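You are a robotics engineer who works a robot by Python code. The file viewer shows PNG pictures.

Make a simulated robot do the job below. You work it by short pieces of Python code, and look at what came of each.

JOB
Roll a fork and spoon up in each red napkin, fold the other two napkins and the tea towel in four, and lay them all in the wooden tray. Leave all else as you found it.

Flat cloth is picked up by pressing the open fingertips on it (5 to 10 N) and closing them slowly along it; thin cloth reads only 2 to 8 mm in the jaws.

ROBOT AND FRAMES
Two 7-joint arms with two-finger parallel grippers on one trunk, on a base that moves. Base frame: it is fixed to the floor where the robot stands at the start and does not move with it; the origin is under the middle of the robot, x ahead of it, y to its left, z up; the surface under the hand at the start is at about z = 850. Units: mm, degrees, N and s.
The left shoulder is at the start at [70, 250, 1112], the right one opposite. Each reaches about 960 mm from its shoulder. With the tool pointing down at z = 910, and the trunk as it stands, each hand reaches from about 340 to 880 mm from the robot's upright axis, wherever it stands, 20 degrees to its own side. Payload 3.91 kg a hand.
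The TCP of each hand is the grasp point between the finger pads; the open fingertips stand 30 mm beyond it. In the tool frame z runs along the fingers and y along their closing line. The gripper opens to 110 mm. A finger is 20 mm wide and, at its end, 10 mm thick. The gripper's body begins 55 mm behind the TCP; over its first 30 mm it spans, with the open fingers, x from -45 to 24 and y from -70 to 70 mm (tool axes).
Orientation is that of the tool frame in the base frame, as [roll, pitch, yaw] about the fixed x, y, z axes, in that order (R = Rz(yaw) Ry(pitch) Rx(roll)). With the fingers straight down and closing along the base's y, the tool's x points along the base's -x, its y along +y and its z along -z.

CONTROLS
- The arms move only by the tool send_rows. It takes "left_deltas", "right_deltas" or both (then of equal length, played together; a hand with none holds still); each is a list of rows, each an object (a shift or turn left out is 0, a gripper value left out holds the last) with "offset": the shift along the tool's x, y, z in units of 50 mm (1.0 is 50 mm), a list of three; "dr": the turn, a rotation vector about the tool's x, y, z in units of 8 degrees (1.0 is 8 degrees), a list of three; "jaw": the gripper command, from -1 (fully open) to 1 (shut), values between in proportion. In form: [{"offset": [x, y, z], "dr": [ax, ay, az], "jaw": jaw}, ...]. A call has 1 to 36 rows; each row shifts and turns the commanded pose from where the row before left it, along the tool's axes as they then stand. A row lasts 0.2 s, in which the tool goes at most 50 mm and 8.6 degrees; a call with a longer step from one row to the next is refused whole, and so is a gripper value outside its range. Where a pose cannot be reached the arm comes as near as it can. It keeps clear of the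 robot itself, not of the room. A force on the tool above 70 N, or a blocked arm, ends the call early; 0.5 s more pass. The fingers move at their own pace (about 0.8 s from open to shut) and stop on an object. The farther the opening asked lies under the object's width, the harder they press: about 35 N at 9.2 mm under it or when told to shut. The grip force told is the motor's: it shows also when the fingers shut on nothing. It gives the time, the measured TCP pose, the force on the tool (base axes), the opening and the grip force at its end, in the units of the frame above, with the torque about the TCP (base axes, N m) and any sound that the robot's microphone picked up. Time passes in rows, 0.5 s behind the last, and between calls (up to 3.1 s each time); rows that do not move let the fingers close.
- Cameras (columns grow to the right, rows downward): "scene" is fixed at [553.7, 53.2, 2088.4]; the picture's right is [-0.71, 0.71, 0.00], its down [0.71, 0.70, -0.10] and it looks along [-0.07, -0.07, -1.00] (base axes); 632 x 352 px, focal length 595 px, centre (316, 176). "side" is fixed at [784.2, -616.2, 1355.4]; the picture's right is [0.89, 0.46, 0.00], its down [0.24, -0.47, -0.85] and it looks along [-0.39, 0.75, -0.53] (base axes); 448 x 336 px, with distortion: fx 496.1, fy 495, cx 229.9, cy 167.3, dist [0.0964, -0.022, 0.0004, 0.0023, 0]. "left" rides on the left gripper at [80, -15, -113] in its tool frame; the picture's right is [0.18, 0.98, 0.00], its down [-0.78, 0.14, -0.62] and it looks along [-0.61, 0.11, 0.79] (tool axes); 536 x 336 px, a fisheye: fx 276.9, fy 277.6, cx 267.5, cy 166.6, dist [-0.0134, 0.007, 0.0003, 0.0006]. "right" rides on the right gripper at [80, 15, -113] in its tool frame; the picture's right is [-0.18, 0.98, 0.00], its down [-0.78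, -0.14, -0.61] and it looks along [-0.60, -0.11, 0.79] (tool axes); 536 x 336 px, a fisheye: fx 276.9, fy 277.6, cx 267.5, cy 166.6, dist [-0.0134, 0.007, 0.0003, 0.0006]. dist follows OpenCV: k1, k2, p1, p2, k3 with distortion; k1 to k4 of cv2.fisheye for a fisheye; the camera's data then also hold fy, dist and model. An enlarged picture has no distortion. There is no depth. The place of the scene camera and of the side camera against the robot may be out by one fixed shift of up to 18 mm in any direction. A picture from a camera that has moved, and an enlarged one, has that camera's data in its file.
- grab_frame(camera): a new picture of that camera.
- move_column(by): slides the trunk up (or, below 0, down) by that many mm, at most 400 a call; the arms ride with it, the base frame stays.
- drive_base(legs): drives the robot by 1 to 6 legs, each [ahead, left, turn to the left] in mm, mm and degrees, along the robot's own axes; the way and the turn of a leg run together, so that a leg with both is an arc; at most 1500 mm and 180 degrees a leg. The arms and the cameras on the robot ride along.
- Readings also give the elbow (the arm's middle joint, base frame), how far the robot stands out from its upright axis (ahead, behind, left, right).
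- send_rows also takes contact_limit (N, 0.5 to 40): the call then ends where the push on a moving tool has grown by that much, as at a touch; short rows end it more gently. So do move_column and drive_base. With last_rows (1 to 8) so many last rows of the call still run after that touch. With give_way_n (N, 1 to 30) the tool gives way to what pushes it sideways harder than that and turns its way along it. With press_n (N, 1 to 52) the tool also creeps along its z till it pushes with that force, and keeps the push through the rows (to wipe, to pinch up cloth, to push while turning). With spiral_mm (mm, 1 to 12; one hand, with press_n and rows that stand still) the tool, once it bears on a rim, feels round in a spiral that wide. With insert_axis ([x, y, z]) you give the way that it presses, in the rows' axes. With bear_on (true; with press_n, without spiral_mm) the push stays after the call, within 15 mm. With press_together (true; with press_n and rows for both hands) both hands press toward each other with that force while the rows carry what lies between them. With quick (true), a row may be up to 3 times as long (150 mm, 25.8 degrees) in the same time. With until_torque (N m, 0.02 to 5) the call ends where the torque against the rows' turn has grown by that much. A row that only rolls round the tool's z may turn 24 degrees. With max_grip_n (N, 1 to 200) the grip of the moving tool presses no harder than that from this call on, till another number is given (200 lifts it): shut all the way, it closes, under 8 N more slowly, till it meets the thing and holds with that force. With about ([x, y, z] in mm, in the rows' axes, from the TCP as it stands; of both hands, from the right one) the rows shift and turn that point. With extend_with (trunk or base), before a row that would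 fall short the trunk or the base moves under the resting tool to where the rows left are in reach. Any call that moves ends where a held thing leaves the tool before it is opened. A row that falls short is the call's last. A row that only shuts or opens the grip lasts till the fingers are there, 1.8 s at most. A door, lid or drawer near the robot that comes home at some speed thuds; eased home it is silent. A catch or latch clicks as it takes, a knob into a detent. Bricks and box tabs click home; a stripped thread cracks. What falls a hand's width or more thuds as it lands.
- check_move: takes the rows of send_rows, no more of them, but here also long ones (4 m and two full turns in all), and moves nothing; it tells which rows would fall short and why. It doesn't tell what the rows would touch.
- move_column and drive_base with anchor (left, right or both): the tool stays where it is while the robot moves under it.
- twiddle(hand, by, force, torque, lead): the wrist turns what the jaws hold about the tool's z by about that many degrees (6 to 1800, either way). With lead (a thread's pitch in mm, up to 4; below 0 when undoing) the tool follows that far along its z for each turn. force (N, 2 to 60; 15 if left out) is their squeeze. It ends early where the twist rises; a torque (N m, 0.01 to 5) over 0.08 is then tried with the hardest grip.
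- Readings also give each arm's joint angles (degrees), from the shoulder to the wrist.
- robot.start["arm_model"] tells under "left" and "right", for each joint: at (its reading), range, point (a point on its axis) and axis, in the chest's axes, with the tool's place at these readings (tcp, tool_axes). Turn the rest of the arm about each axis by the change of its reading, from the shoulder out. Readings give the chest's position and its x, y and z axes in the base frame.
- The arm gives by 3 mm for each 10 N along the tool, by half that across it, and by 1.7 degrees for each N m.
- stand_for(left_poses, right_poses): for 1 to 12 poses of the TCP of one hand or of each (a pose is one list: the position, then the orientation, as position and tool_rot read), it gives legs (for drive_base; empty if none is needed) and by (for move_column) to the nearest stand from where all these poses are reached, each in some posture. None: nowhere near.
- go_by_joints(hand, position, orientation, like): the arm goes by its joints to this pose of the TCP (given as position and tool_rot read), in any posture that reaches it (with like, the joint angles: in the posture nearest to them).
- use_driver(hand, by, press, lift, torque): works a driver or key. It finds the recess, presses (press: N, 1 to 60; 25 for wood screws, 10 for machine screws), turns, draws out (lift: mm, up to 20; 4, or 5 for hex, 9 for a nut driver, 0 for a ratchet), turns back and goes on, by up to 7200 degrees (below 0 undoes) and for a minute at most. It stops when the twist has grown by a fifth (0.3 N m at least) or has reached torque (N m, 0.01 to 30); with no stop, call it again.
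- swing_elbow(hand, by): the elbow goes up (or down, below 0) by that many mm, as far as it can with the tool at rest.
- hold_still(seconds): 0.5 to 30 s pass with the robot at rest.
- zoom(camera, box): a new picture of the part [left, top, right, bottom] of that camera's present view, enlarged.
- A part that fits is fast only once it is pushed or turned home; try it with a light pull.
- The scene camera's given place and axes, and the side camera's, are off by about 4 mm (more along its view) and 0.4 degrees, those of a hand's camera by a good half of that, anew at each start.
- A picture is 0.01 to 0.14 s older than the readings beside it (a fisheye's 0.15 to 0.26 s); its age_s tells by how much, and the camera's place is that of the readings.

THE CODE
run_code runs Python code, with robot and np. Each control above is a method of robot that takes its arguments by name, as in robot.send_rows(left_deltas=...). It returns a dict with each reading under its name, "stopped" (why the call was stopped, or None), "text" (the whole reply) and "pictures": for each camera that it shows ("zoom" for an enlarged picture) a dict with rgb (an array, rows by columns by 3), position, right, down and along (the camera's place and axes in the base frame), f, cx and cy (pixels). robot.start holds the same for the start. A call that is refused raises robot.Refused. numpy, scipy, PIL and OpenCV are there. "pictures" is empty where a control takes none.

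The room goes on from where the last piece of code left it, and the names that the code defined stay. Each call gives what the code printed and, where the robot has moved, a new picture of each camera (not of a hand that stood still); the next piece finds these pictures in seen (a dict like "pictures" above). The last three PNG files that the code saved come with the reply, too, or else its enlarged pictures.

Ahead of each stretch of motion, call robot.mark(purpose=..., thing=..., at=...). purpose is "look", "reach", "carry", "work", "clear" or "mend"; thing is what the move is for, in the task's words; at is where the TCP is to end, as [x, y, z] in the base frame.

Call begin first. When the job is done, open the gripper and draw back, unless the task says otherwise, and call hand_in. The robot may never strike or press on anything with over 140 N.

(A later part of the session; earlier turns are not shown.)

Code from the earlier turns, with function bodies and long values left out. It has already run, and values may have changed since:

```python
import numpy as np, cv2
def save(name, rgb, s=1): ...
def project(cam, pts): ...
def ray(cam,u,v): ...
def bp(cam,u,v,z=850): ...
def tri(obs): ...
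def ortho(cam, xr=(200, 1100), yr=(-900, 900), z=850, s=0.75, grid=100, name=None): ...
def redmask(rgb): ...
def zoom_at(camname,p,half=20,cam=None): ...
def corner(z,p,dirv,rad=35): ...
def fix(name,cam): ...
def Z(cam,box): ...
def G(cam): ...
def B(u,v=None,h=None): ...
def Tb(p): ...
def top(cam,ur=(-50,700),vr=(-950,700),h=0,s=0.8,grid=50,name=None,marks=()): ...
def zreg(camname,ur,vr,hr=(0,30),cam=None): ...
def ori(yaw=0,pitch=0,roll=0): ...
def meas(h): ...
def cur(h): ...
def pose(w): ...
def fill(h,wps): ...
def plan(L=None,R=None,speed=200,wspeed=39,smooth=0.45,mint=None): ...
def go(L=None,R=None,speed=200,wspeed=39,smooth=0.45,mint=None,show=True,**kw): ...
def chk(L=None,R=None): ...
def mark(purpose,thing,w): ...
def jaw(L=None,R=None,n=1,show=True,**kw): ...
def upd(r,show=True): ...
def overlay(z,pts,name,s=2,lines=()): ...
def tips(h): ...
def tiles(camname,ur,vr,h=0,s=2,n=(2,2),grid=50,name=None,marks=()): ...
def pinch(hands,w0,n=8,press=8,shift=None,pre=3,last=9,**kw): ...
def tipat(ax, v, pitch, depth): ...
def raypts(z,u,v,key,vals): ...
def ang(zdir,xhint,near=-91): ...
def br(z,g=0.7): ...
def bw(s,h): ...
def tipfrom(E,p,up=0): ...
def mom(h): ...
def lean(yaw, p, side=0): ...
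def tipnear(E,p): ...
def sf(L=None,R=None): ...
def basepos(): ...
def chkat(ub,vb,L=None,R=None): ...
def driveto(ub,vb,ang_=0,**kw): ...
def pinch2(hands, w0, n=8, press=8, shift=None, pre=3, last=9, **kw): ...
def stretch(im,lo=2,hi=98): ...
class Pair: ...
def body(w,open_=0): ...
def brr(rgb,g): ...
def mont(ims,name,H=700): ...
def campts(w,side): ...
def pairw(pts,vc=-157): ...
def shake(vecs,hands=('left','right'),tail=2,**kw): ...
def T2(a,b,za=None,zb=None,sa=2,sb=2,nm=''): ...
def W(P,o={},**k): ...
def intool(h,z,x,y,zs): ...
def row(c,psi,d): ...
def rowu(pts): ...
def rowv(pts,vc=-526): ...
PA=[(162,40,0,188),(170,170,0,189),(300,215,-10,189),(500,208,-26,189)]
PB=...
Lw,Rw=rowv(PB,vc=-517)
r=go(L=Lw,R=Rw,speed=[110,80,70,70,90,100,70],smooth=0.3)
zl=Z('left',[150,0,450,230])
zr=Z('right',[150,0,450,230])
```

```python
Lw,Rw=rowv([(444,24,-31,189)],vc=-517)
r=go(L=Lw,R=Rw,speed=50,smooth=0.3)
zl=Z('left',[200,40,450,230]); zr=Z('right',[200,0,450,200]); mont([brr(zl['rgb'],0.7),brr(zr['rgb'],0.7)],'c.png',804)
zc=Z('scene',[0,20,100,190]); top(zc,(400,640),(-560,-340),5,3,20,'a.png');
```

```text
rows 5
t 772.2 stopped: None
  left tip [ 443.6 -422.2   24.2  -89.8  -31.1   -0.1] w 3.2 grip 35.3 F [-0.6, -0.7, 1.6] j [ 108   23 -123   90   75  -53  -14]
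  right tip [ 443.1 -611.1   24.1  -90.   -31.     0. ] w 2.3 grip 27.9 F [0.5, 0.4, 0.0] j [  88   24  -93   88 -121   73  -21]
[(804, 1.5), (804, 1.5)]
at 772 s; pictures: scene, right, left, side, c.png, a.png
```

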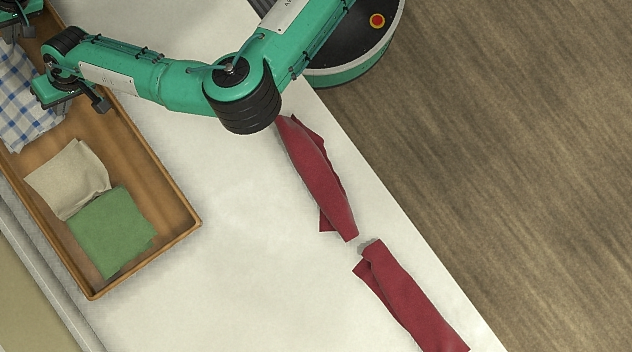

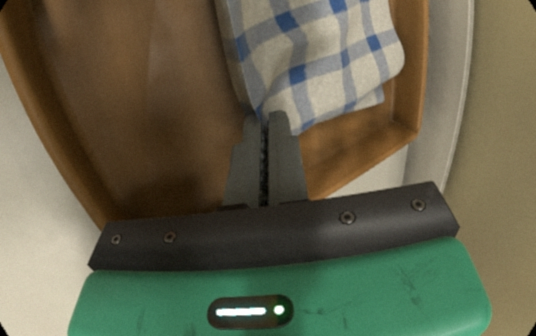

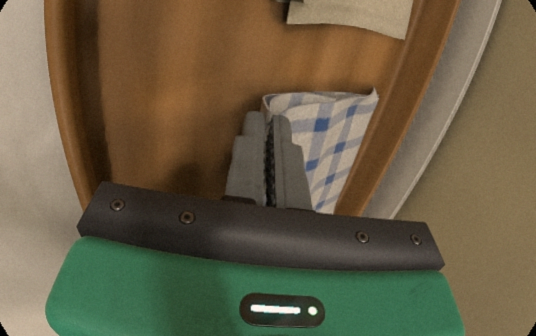

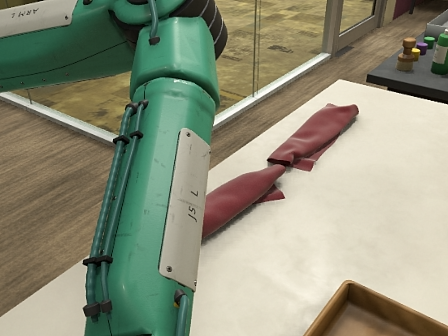

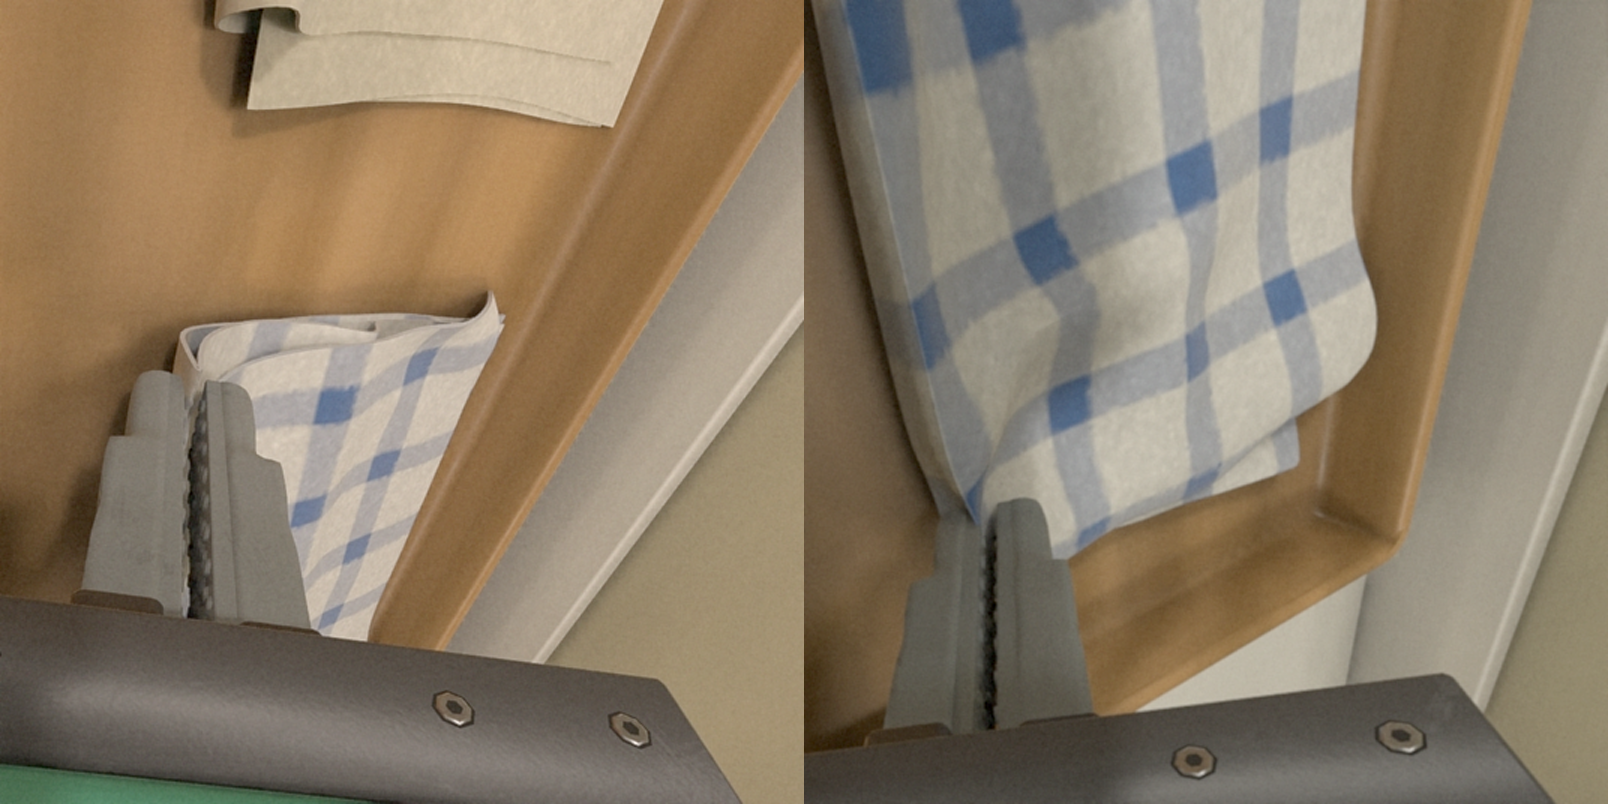

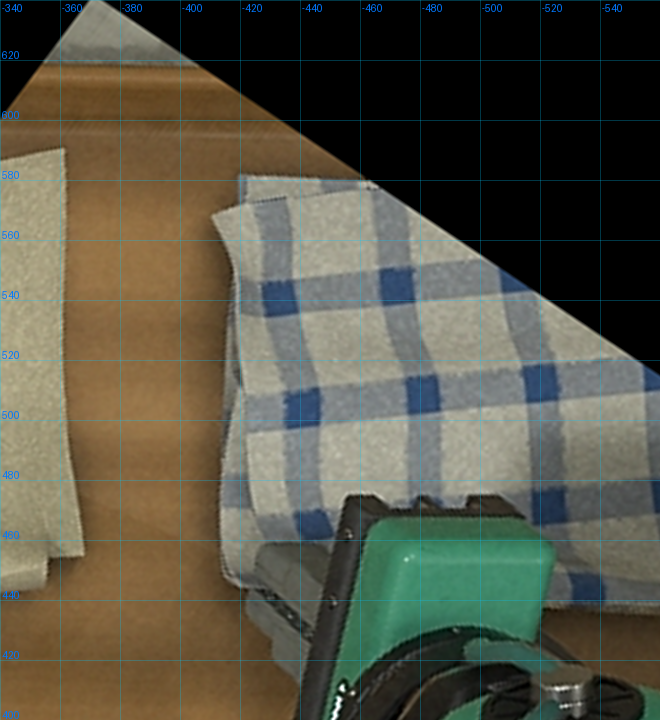

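```python
Lw,Rw=rowv([(440,19,-31,188)],vc=-517); r=go(L=Lw,R=Rw,speed=40,smooth=0.2,show=False)
mark('clear','tea towel',(400,-400,140,-90,-10,0))
r=jaw(L=15,R=15,n=2,show=False)
Lw,Rw=rowv([(416,21,-28,188),(405,42,-24,188),(400,135,-12,200)],vc=-517); Lw[-1]['v']=-385; Rw[-1]['v']=-610
r=go(L=Lw,R=Rw,speed=[45,70,160],smooth=0.3)
zl=Z('left',[230,20,450,220]); zr=Z('right',[230,0,450,180]); mont([brr(zl['rgb'],0.7),brr(zr['rgb'],0.7)],'c.png',804)
tiles('left',(390,620),(-680,-380),8,3,(1,2),20,'a.png'); tiles('right',(390,620),(-680,-380),8,3,(1,2),20,'b.png');
```

```text
rows 9
t 776.5 stopped: None
  left tip [ 400.3 -384.7  135.4  -90.1  -12.    -0.2] w 14.6 grip 0.0 F [-0.9, -0.2, 0.6] j [ 116   28 -116   85  104  -72  -38]
  right tip [ 400.4 -609.8  135.4  -90.1  -12.     0.2] w 14.8 grip 0.1 F [-0.4, 0.0, 0.1] j [ 96  22 -85  81 -96  91 -32]
[(804, 1.5), (804, 1.5)]
at 776 s; pictures: scene, right, left, side, c.png, a.png, b.png
```

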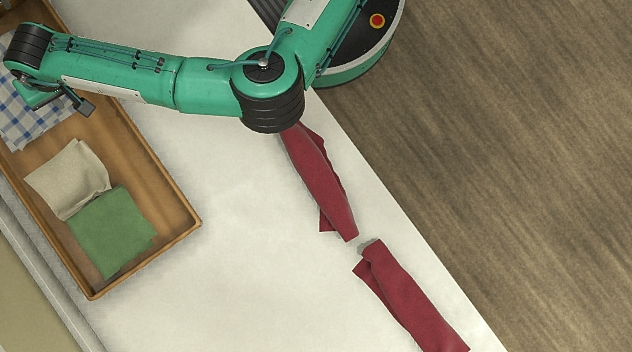

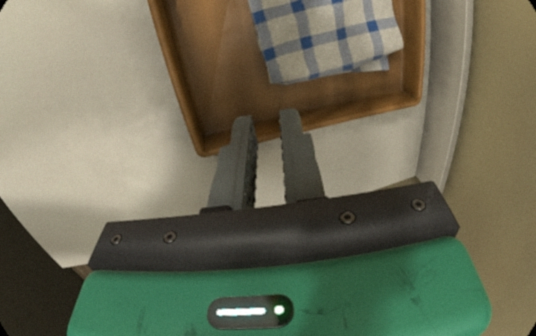

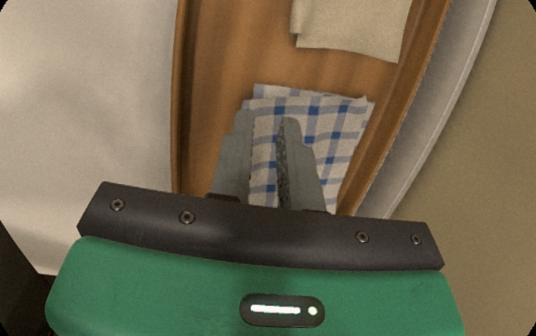

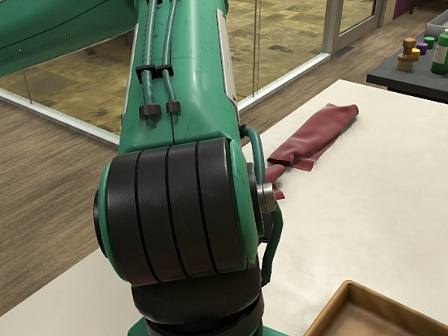

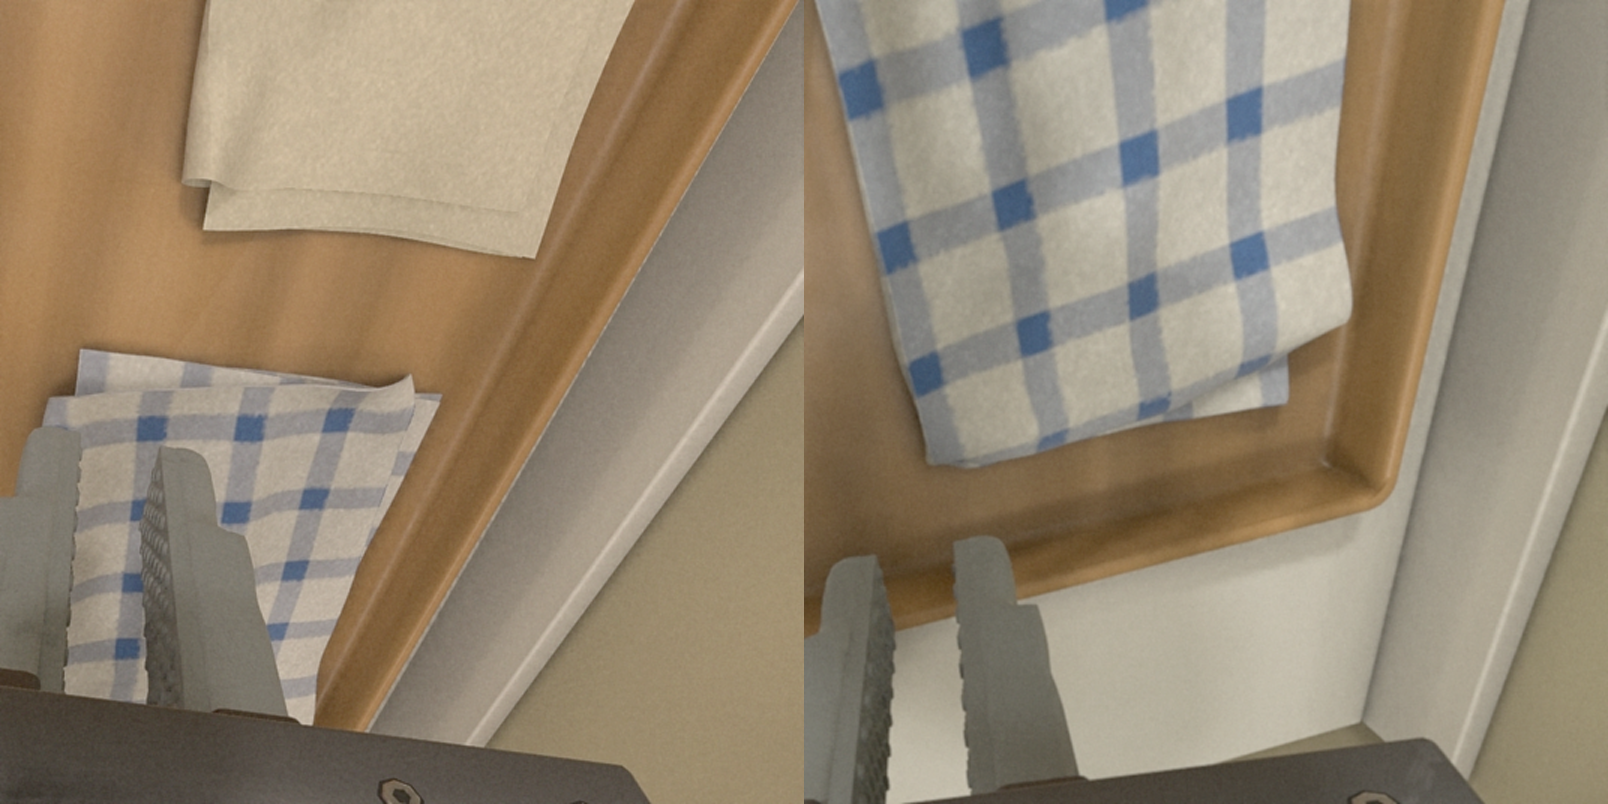

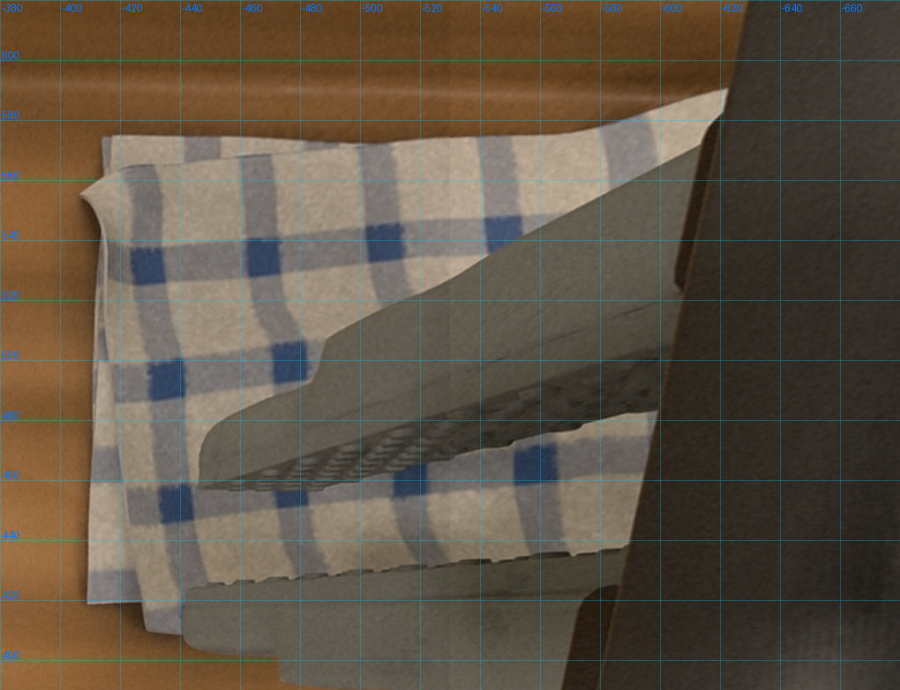

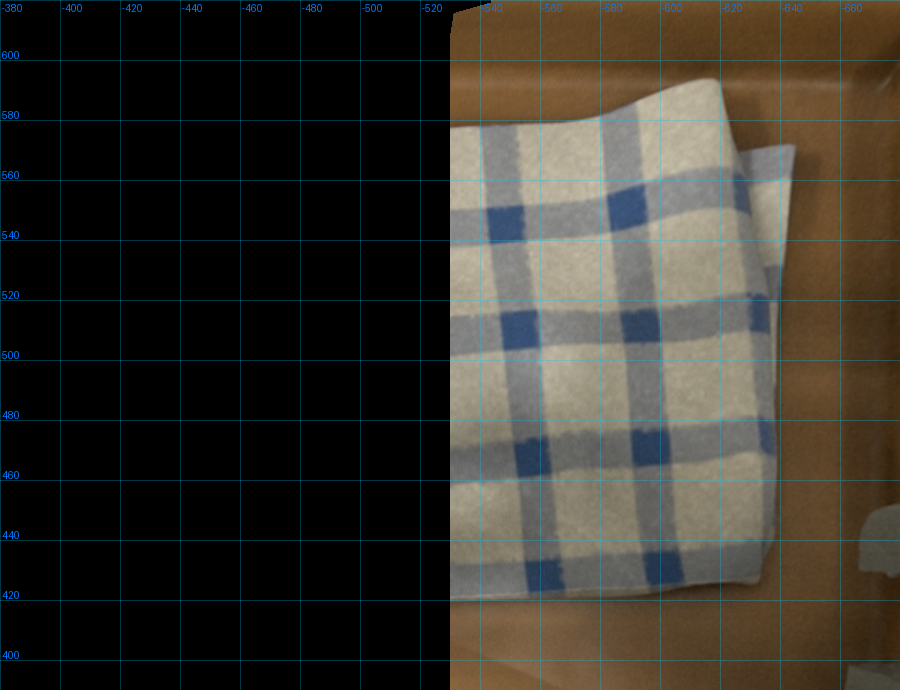

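```python
tiles('scene',(20,200),(-180,500),15,2.2,(1,3),20,'a.png')
zs=Z('side',[260,95,370,180]); save('b.png',brr(zs['rgb'],0.8),2)
for ub,vb in[(-350,-260),(-380,-260),(-340,-290)]:
    print(ub,vb); chkat(ub,vb,L=[dict(u=115,v=124,h=100,yaw=-90,pitch=0,roll=0),dict(h=0),dict(h=90),dict(u=400,v=-390,h=90,pitch=-10),dict(u=378,h=8,pitch=0)],R=[dict(u=84,v=-130,h=100,yaw=-90,pitch=0,roll=0),dict(h=0),dict(h=90),dict(u=400,v=-646,h=90,pitch=-10),dict(u=378,h=8,pitch=10)])
```

```text
-350 -260
every row is in reach
-380 -260
left hand would fall short: row 4, 5 (row 4: joint 2 at its end (1 is at the shoulder); short by 5.0 mm and 0.0 degrees; no clear posture reaches the last pose from here; it does with the base 71.0 mm ahead and -71.0 to the left and the trunk moved by 150.0; with extend_with the robot looks for a place from which the rows are in reach)
-340 -290
every row is in reach
at 776 s; pictures: scene, side, a.png, b.png
```

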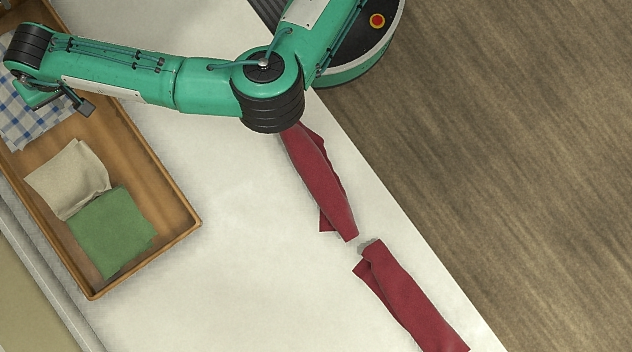

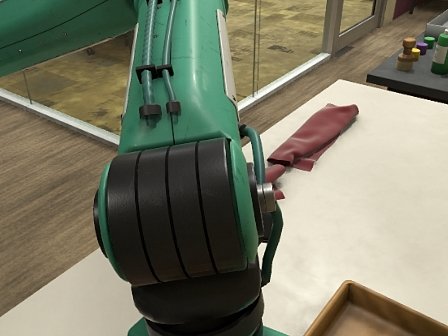

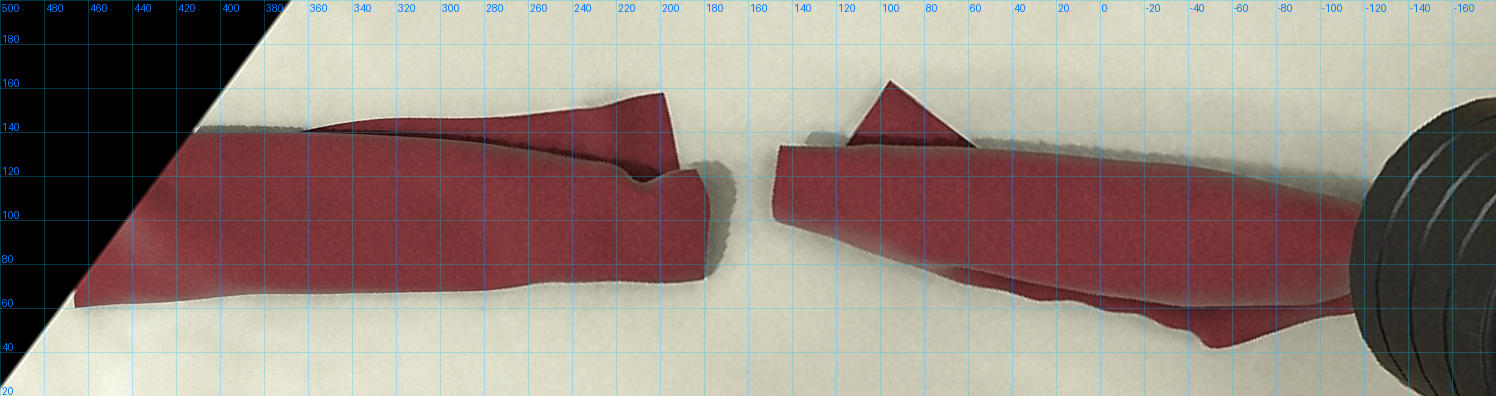

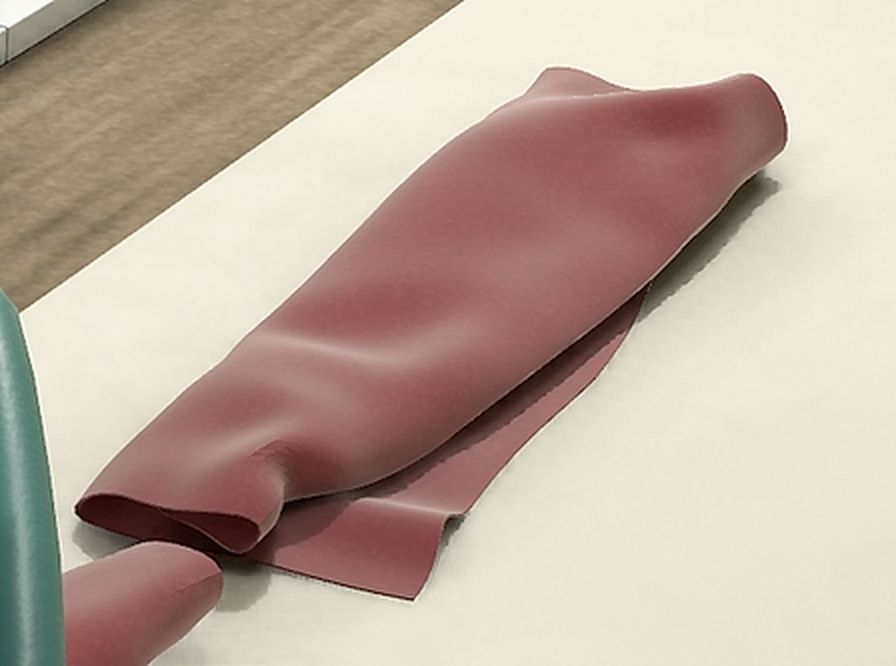

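```python
mark('reach','first roll (both ends)',(115,124,0,-90,0,0))
r=driveto(-342,-275,0)
Lw=[dict(u=200,v=60,h=125,pitch=-4,w=40),dict(u=116,v=124,h=62,yaw=-84,pitch=0,roll=0,w=54)]
Rw=[dict(u=180,v=-190,h=125,pitch=-4,w=45),dict(u=82,v=-130,h=62,yaw=-90,pitch=0,roll=0,w=64)]
r=chk(L=Lw,R=Rw)
if 'every row' in r['text']:
    r=go(L=Lw,R=Rw,speed=180)
    zl=Z('left',[170,0,370,190]); zr=Z('right',[170,0,370,190]); mont([brr(zl['rgb'],0.7),brr(zr['rgb'],0.7)],'c.png',804)
    a=top(zl,(40,180),(60,200),15,4,10); b=top(zr,(20,160),(-180,-40),15,4,10); mont([brr(a,0.7),brr(b,0.7)],'a.png',560)
    zs=Z('side',[130,160,300,280]); save('b.png',brr(zs['rgb'],0.7),2)
```

```text
t 778.5 stopped: None
  left tip [ 357.2 -125.9  135.   -90.1  -12.    -0.1] w 14.6 grip 0.2 F [-0.6, -0.4, 0.8] j [ 116   28 -116   85  104  -72  -38]
  right tip [ 357.4 -351.3  134.8  -90.3  -12.     0.3] w 14.8 grip 0.1 F [-0.5, -0.3, 0.1] j [ 96  22 -85  81 -96  91 -32]
base [-345.4 -272.3    0. ]
every row is in reach
rows 13
t 782.1 stopped: None
  left tip [116.7 125.2  61.7 -83.9  -0.2   0.1] w 54.1 grip 0.1 F [-0.6, -0.5, 0.2] j [ 122   76 -122  121   96  -85  -40]
  right tip [  81.9 -129.2   61.8  -90.    -0.2    0.1] w 63.1 grip 0.0 F [-0.9, 0.2, 0.4] j [ 90  -1 -87 100 -89  93  10]
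[(804, 1.5), (804, 1.5)]
[(560, 1.0), (560, 1.0)]
at 782 s; pictures: scene, right, left, side, c.png, a.png, b.png
```

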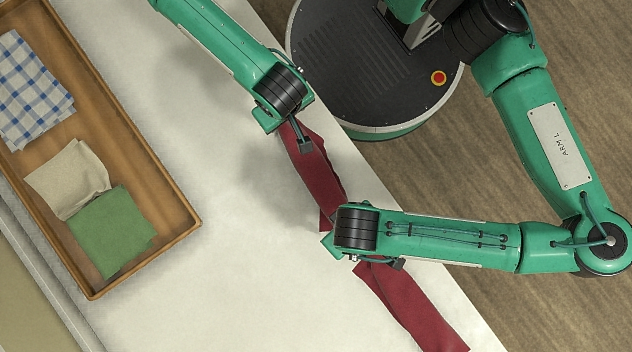

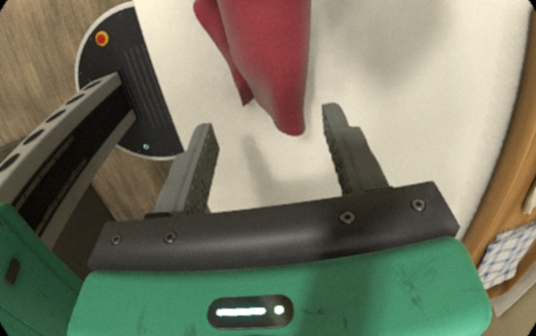

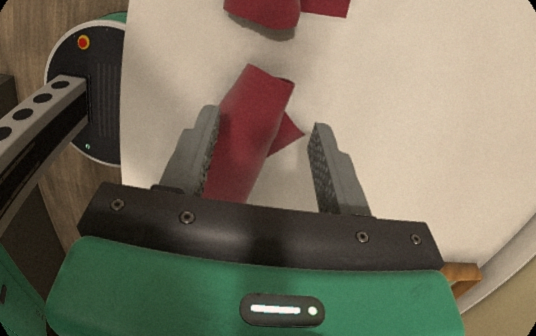

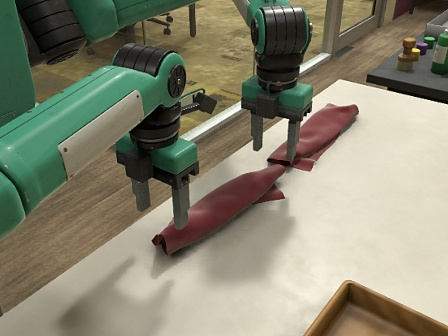

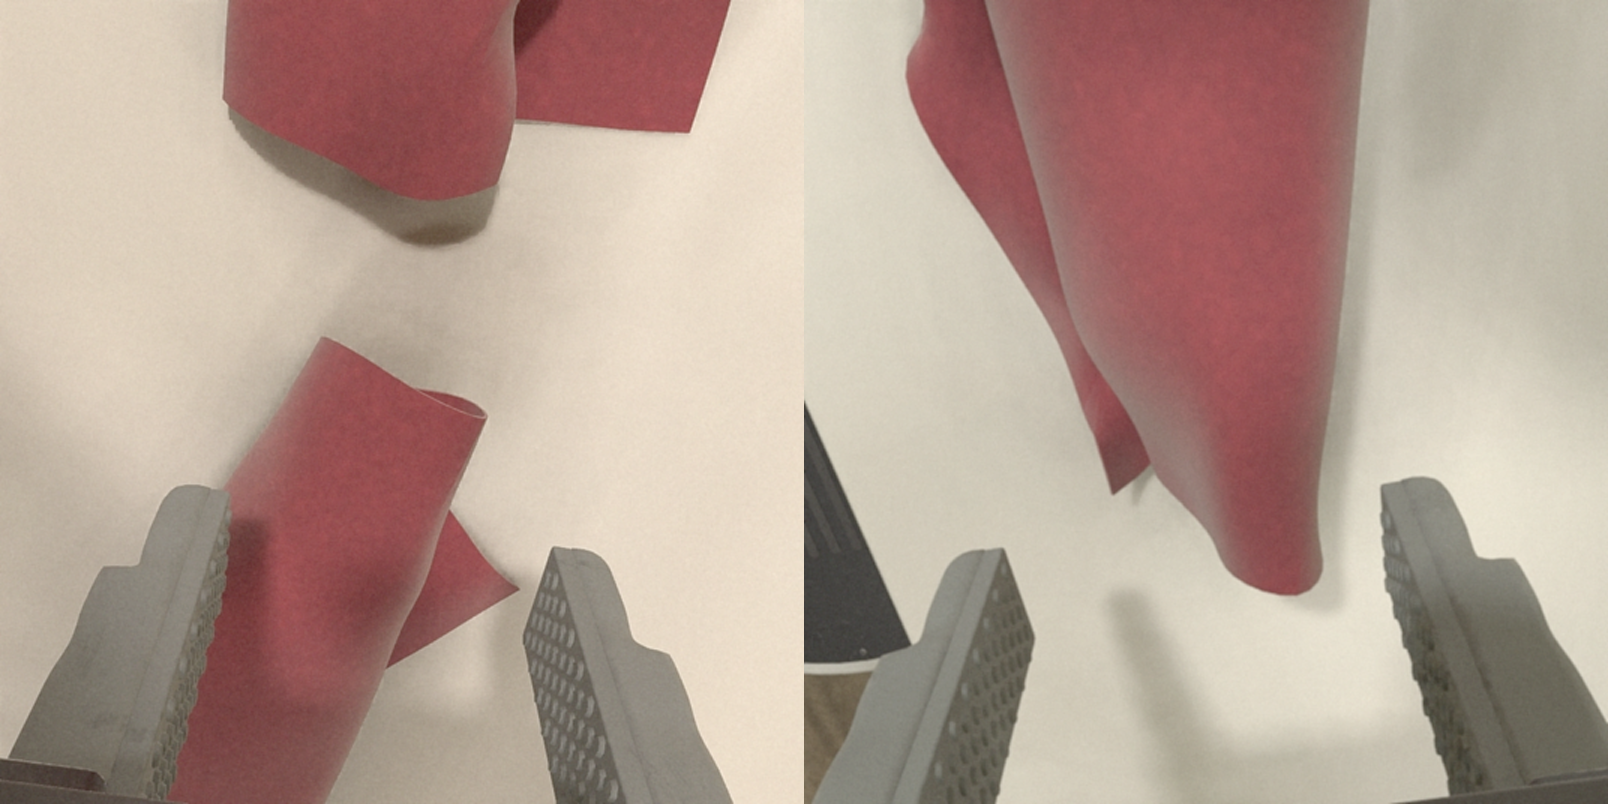

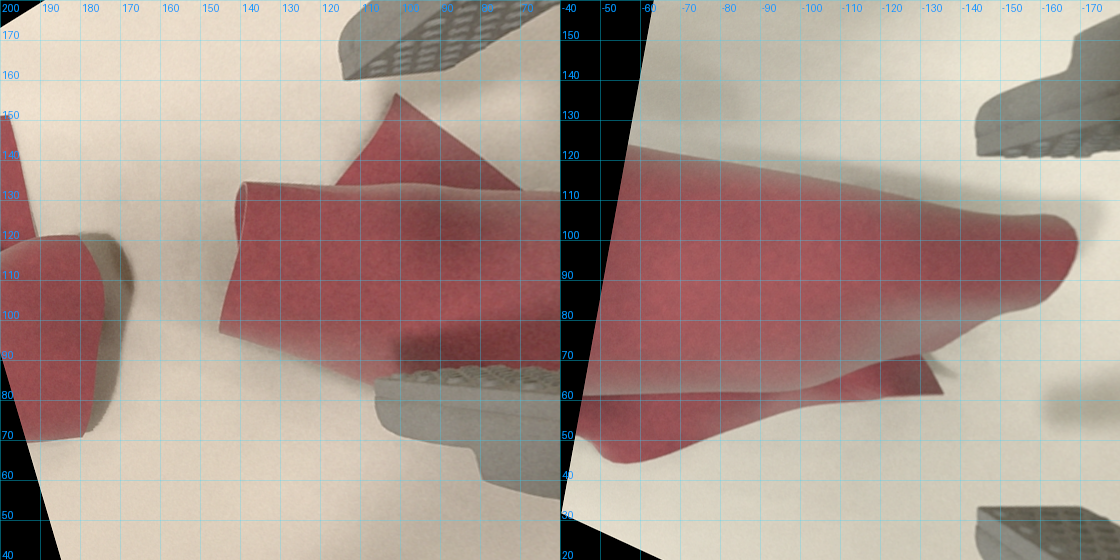

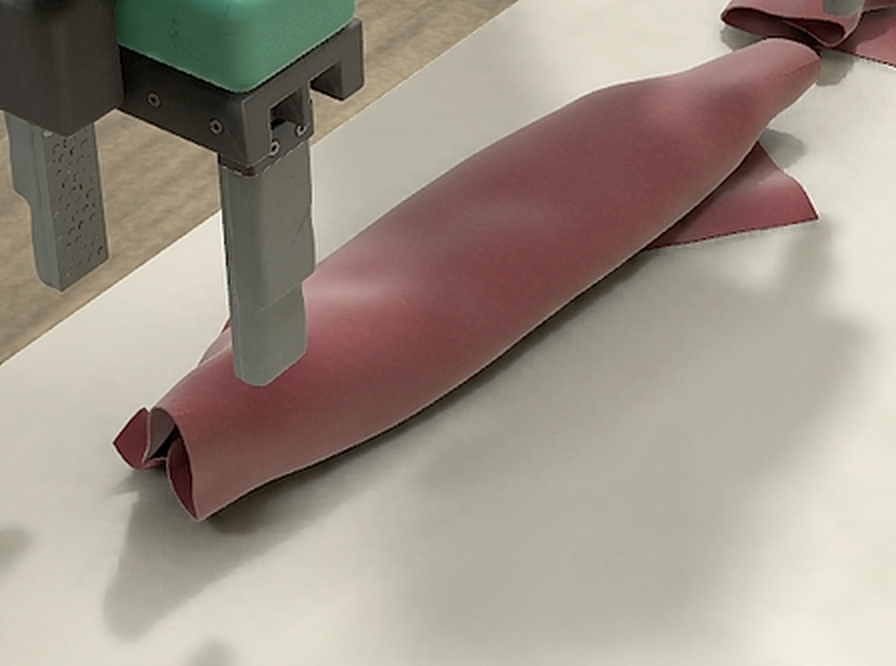

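```python
LwC=[dict(u=113,v=125,h=45),dict(u=135,v=75,h=118),dict(u=330,v=-320,h=128,yaw=-88,pitch=5),dict(u=402,v=-386,h=105,yaw=-90,pitch=12),dict(u=400,v=-386,h=62,pitch=20),dict(u=384,v=-386,h=23,pitch=28)]
RwC=[dict(u=84,v=-130.5,h=45),dict(u=110,v=-180.5,h=118),dict(u=322,v=-576.5,h=128,yaw=-93),dict(u=398,v=-642.5,h=105,yaw=-94),dict(u=396,v=-642.5,h=58),dict(u=378,v=-642.5,h=9)]
r=chk(L=LwC,R=RwC)
if 'every row' in r['text']:
    r=go(L=[dict(u=113,v=123,h=3,w=58)],R=[dict(u=84,v=-130,h=3,w=60)],speed=80,smooth=0.25,show=False)
    r=pinch(['left','right'],{'left':58,'right':60},n=5,press=5,pre=2,last=12,max_grip_n=25)
    zl=Z('left',[170,0,370,190]); zr=Z('right',[170,0,370,190]); mont([brr(zl['rgb'],0.7),brr(zr['rgb'],0.7)],'c.png',804)
    zs=Z('side',[130,150,310,280]); save('b.png',brr(zs['rgb'],0.7),2)
```

```text
left hand would fall short: row 4, 5, 6 (row 4: joint 2 at its end (1 is at the shoulder); short by 35.0 mm and 2.0 degrees; no clear posture reaches the last pose from here; it does with the base 141.0 mm ahead and -141.0 to the left; with extend_with the robot looks for a place from which the rows are in reach)
at 782 s; pictures: scene, side
```

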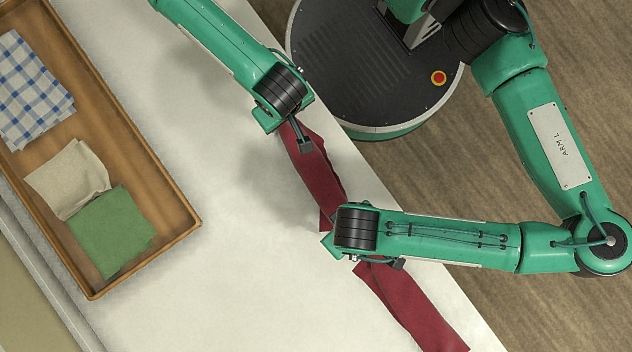

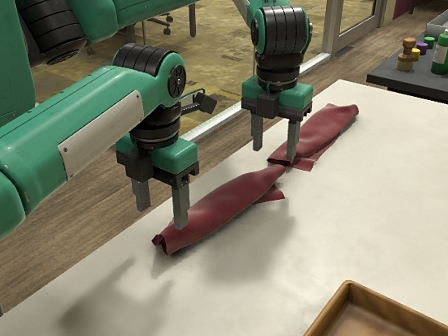

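```python
r=chkat(-300,-540,L=[dict(u=190,v=-160,h=120)]+LwC[2:],R=[dict(u=175,v=-416,h=120)]+RwC[2:])
if 'every row' in r['text']:
    r=go(L=[dict(u=113,v=123,h=3,w=58)],R=[dict(u=84,v=-130,h=3,w=60)],speed=80,smooth=0.25,show=False)
    r=pinch(['left','right'],{'left':58,'right':60},n=5,press=5,pre=2,last=12,max_grip_n=25)
    zl=Z('left',[170,0,370,190]); zr=Z('right',[170,0,370,190]); mont([brr(zl['rgb'],0.7),brr(zr['rgb'],0.7)],'c.png',804)
    zs=Z('side',[130,150,310,280]); save('b.png',brr(zs['rgb'],0.7),2)
```

```text
every row is in reach
t 787.5 stopped: None
  left tip [112.7 122.6  -2.  -83.8  -0.1   0. ] w 4.2 grip 20.7 F [-1.5, -0.5, 3.5] j [ 114   76 -124  122   89  -78  -39]
  right tip [  83.6 -130.6   -2.2  -90.1   -0.1   -0.2] w 3.5 grip 22.3 F [0.3, -2.5, 5.6] j [ 86   0 -92  99 -95  89  10]
[(804, 1.5), (804, 1.5)]
at 788 s; pictures: scene, right, left, side, c.png, b.png
```

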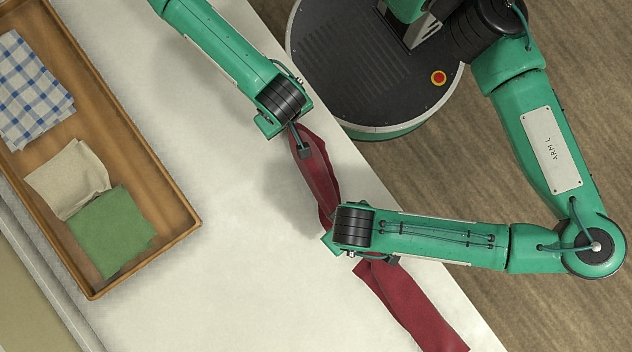

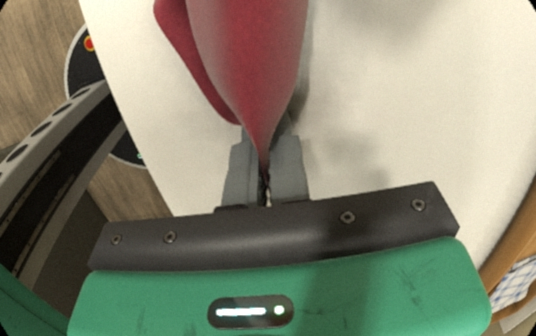

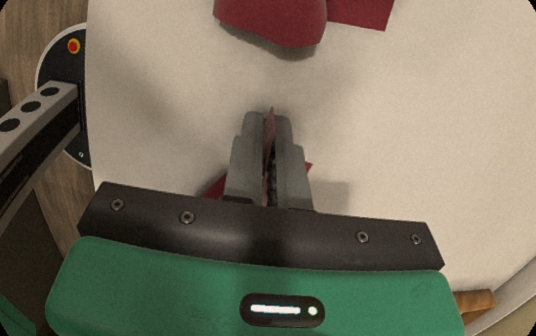

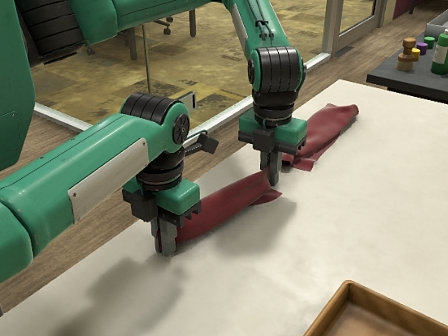

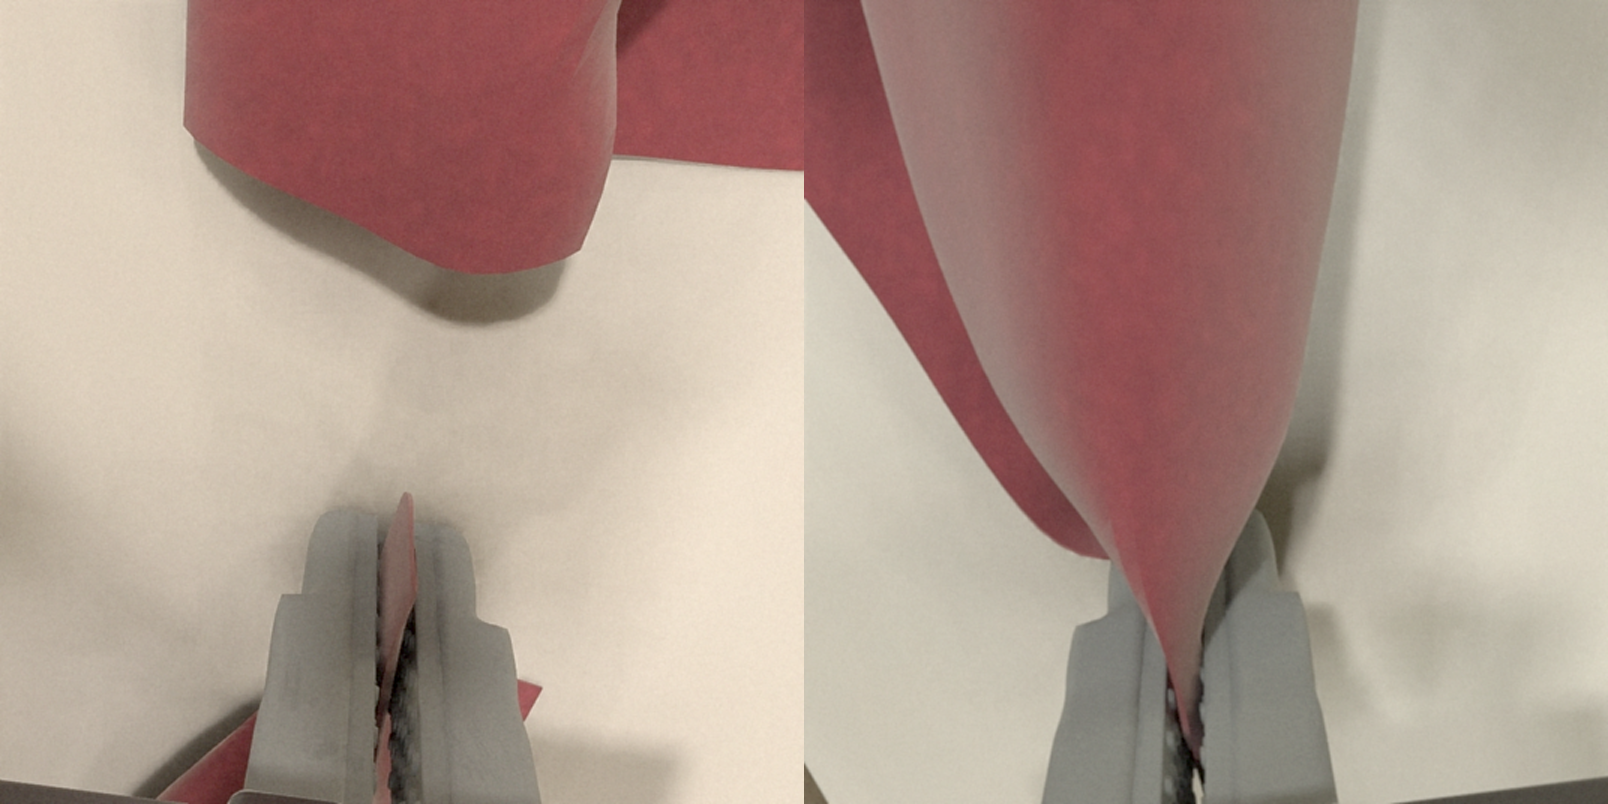

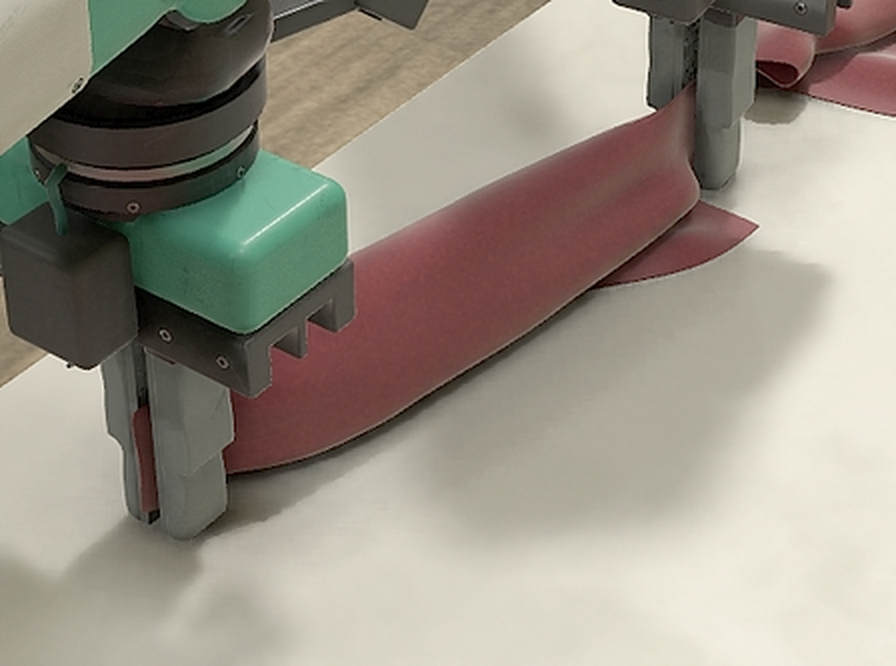

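```python
mark('carry','first roll (to the tray)',(384,-386,23,-90,28,0))
r=go(L=[dict(u=113,v=124.5,h=20),dict(u=118,v=120,h=60)],R=[dict(u=84,v=-131.5,h=20),dict(u=93,v=-136.5,h=60)],speed=70,smooth=0.3)
zs=Z('side',[130,130,310,280]); save('b.png',brr(zs['rgb'],0.7),2)
zr=Z('right',[150,0,370,190]); save('c.png',brr(zr['rgb'],0.7),1.5)
```

```text
rows 7
t 789.2 stopped: None
  left tip [118.  120.2  58.5 -83.8  -0.1  -0.1] w 4.2 grip 20.4 F [-1.2, -1.3, 0.0] j [ 118   76 -119  121   95  -85  -40]
  right tip [  92.8 -136.2   59.4  -90.1    0.    -0.2] w 3.6 grip 21.5 F [-0.4, 1.1, -0.3] j [ 90   0 -87  99 -89  93   9]
at 790 s; pictures: scene, right, left, side, b.png, c.png
```

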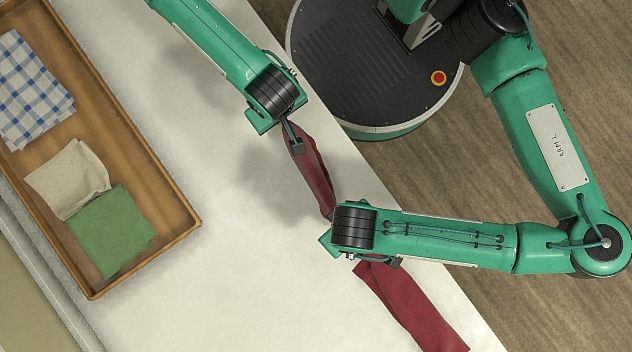

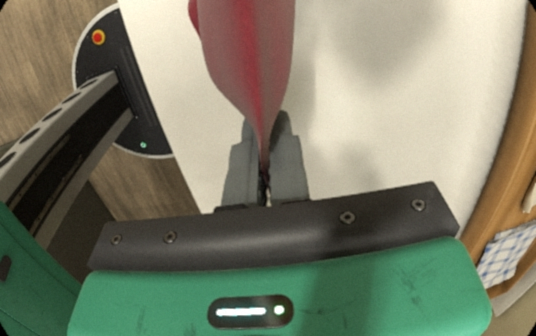

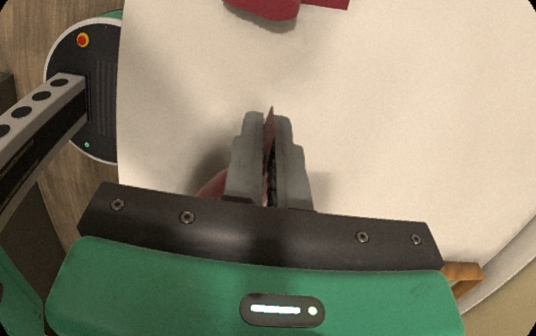

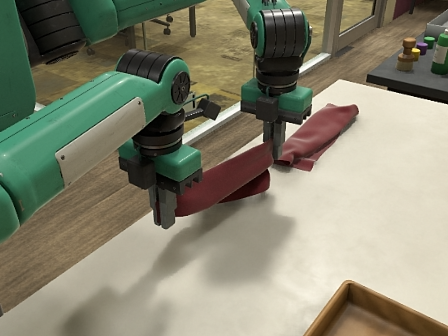

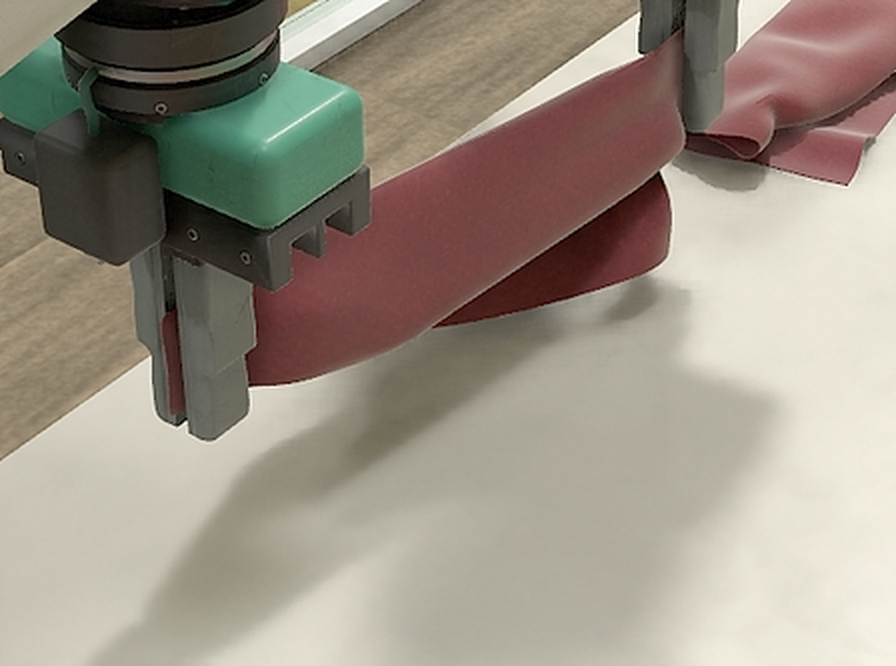

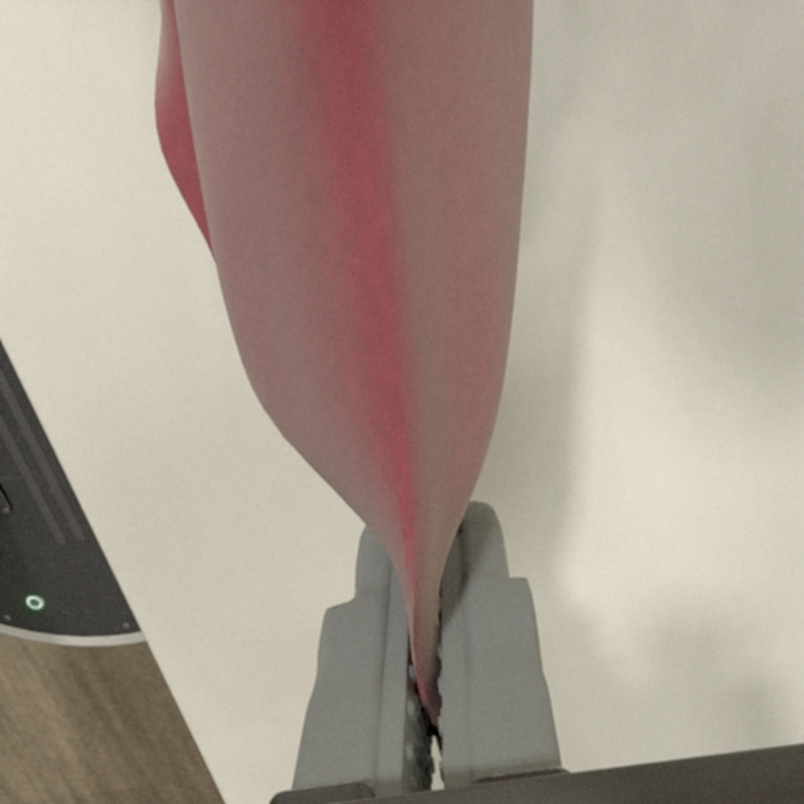

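```python
r=go(L=[dict(u=150,v=105,h=126,yaw=-88)],R=[dict(u=142,v=-152.5,h=126,yaw=-94)],speed=130,smooth=0.3,show=False)
r=driveto(-300,-540,0)
d=np.linalg.norm(cur('left')[:3]-cur('right')[:3]); print('span',d)
Lw=[dict(u=335,v=-335,h=128,yaw=-89,pitch=4),dict(u=405,v=-385,h=108,yaw=-90,pitch=10),dict(u=404,v=-385,h=62,pitch=18),dict(u=385,v=-385,h=22,pitch=28)]
Rw=[dict(u=329,v=-592.5,h=128,yaw=-94),dict(u=399,v=-642.5,h=106,yaw=-95),dict(u=398,v=-642.5,h=56),dict(u=377,v=-642.5,h=8)]
r=go(L=Lw,R=Rw,speed=[170,130,90,55])
zl=Z('left',[150,0,400,220]); zr=Z('right',[150,0,400,200]); mont([brr(zl['rgb'],0.7),brr(zr['rgb'],0.7)],'c.png',804)
zc=Z('scene',[20,0,180,130]); save('b.png',zc['rgb'],2)
```

```text
t 810.6 stopped: None
  left tip [ 190.2 -173.7  126.3  -87.5    0.1   -0.2] w 4.2 grip 20.4 F [-0.8, -1.0, -0.3] j [ 123   69 -116  115  103  -90  -44]
  right tip [ 185.1 -430.9  125.5  -93.2    0.1   -0.1] w 3.6 grip 22.1 F [-0.7, 0.6, -0.2] j [ 95   3 -83  93 -84  97   5]
base [-298.5 -550.4    0.8]
span 257.3269353774708
rows 20
t 815.9 stopped: None
  left tip [ 385.4 -384.5   21.2  -90.    28.    -0.1] w 4.2 grip 20.2 F [-1.1, -1.9, -1.3] j [  95   14 -112   48  122 -103  -60]
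  right tip [ 376.7 -642.6    8.9  -95.     0.3   -0.1] w 3.5 grip 21.2 F [-0.8, 0.5, 0.4] j [ 86  23 -87  78 -94  90 -29]
[(804, 1.5), (804, 1.5)]
at 816 s; pictures: scene, right, left, side, c.png, b.png
```

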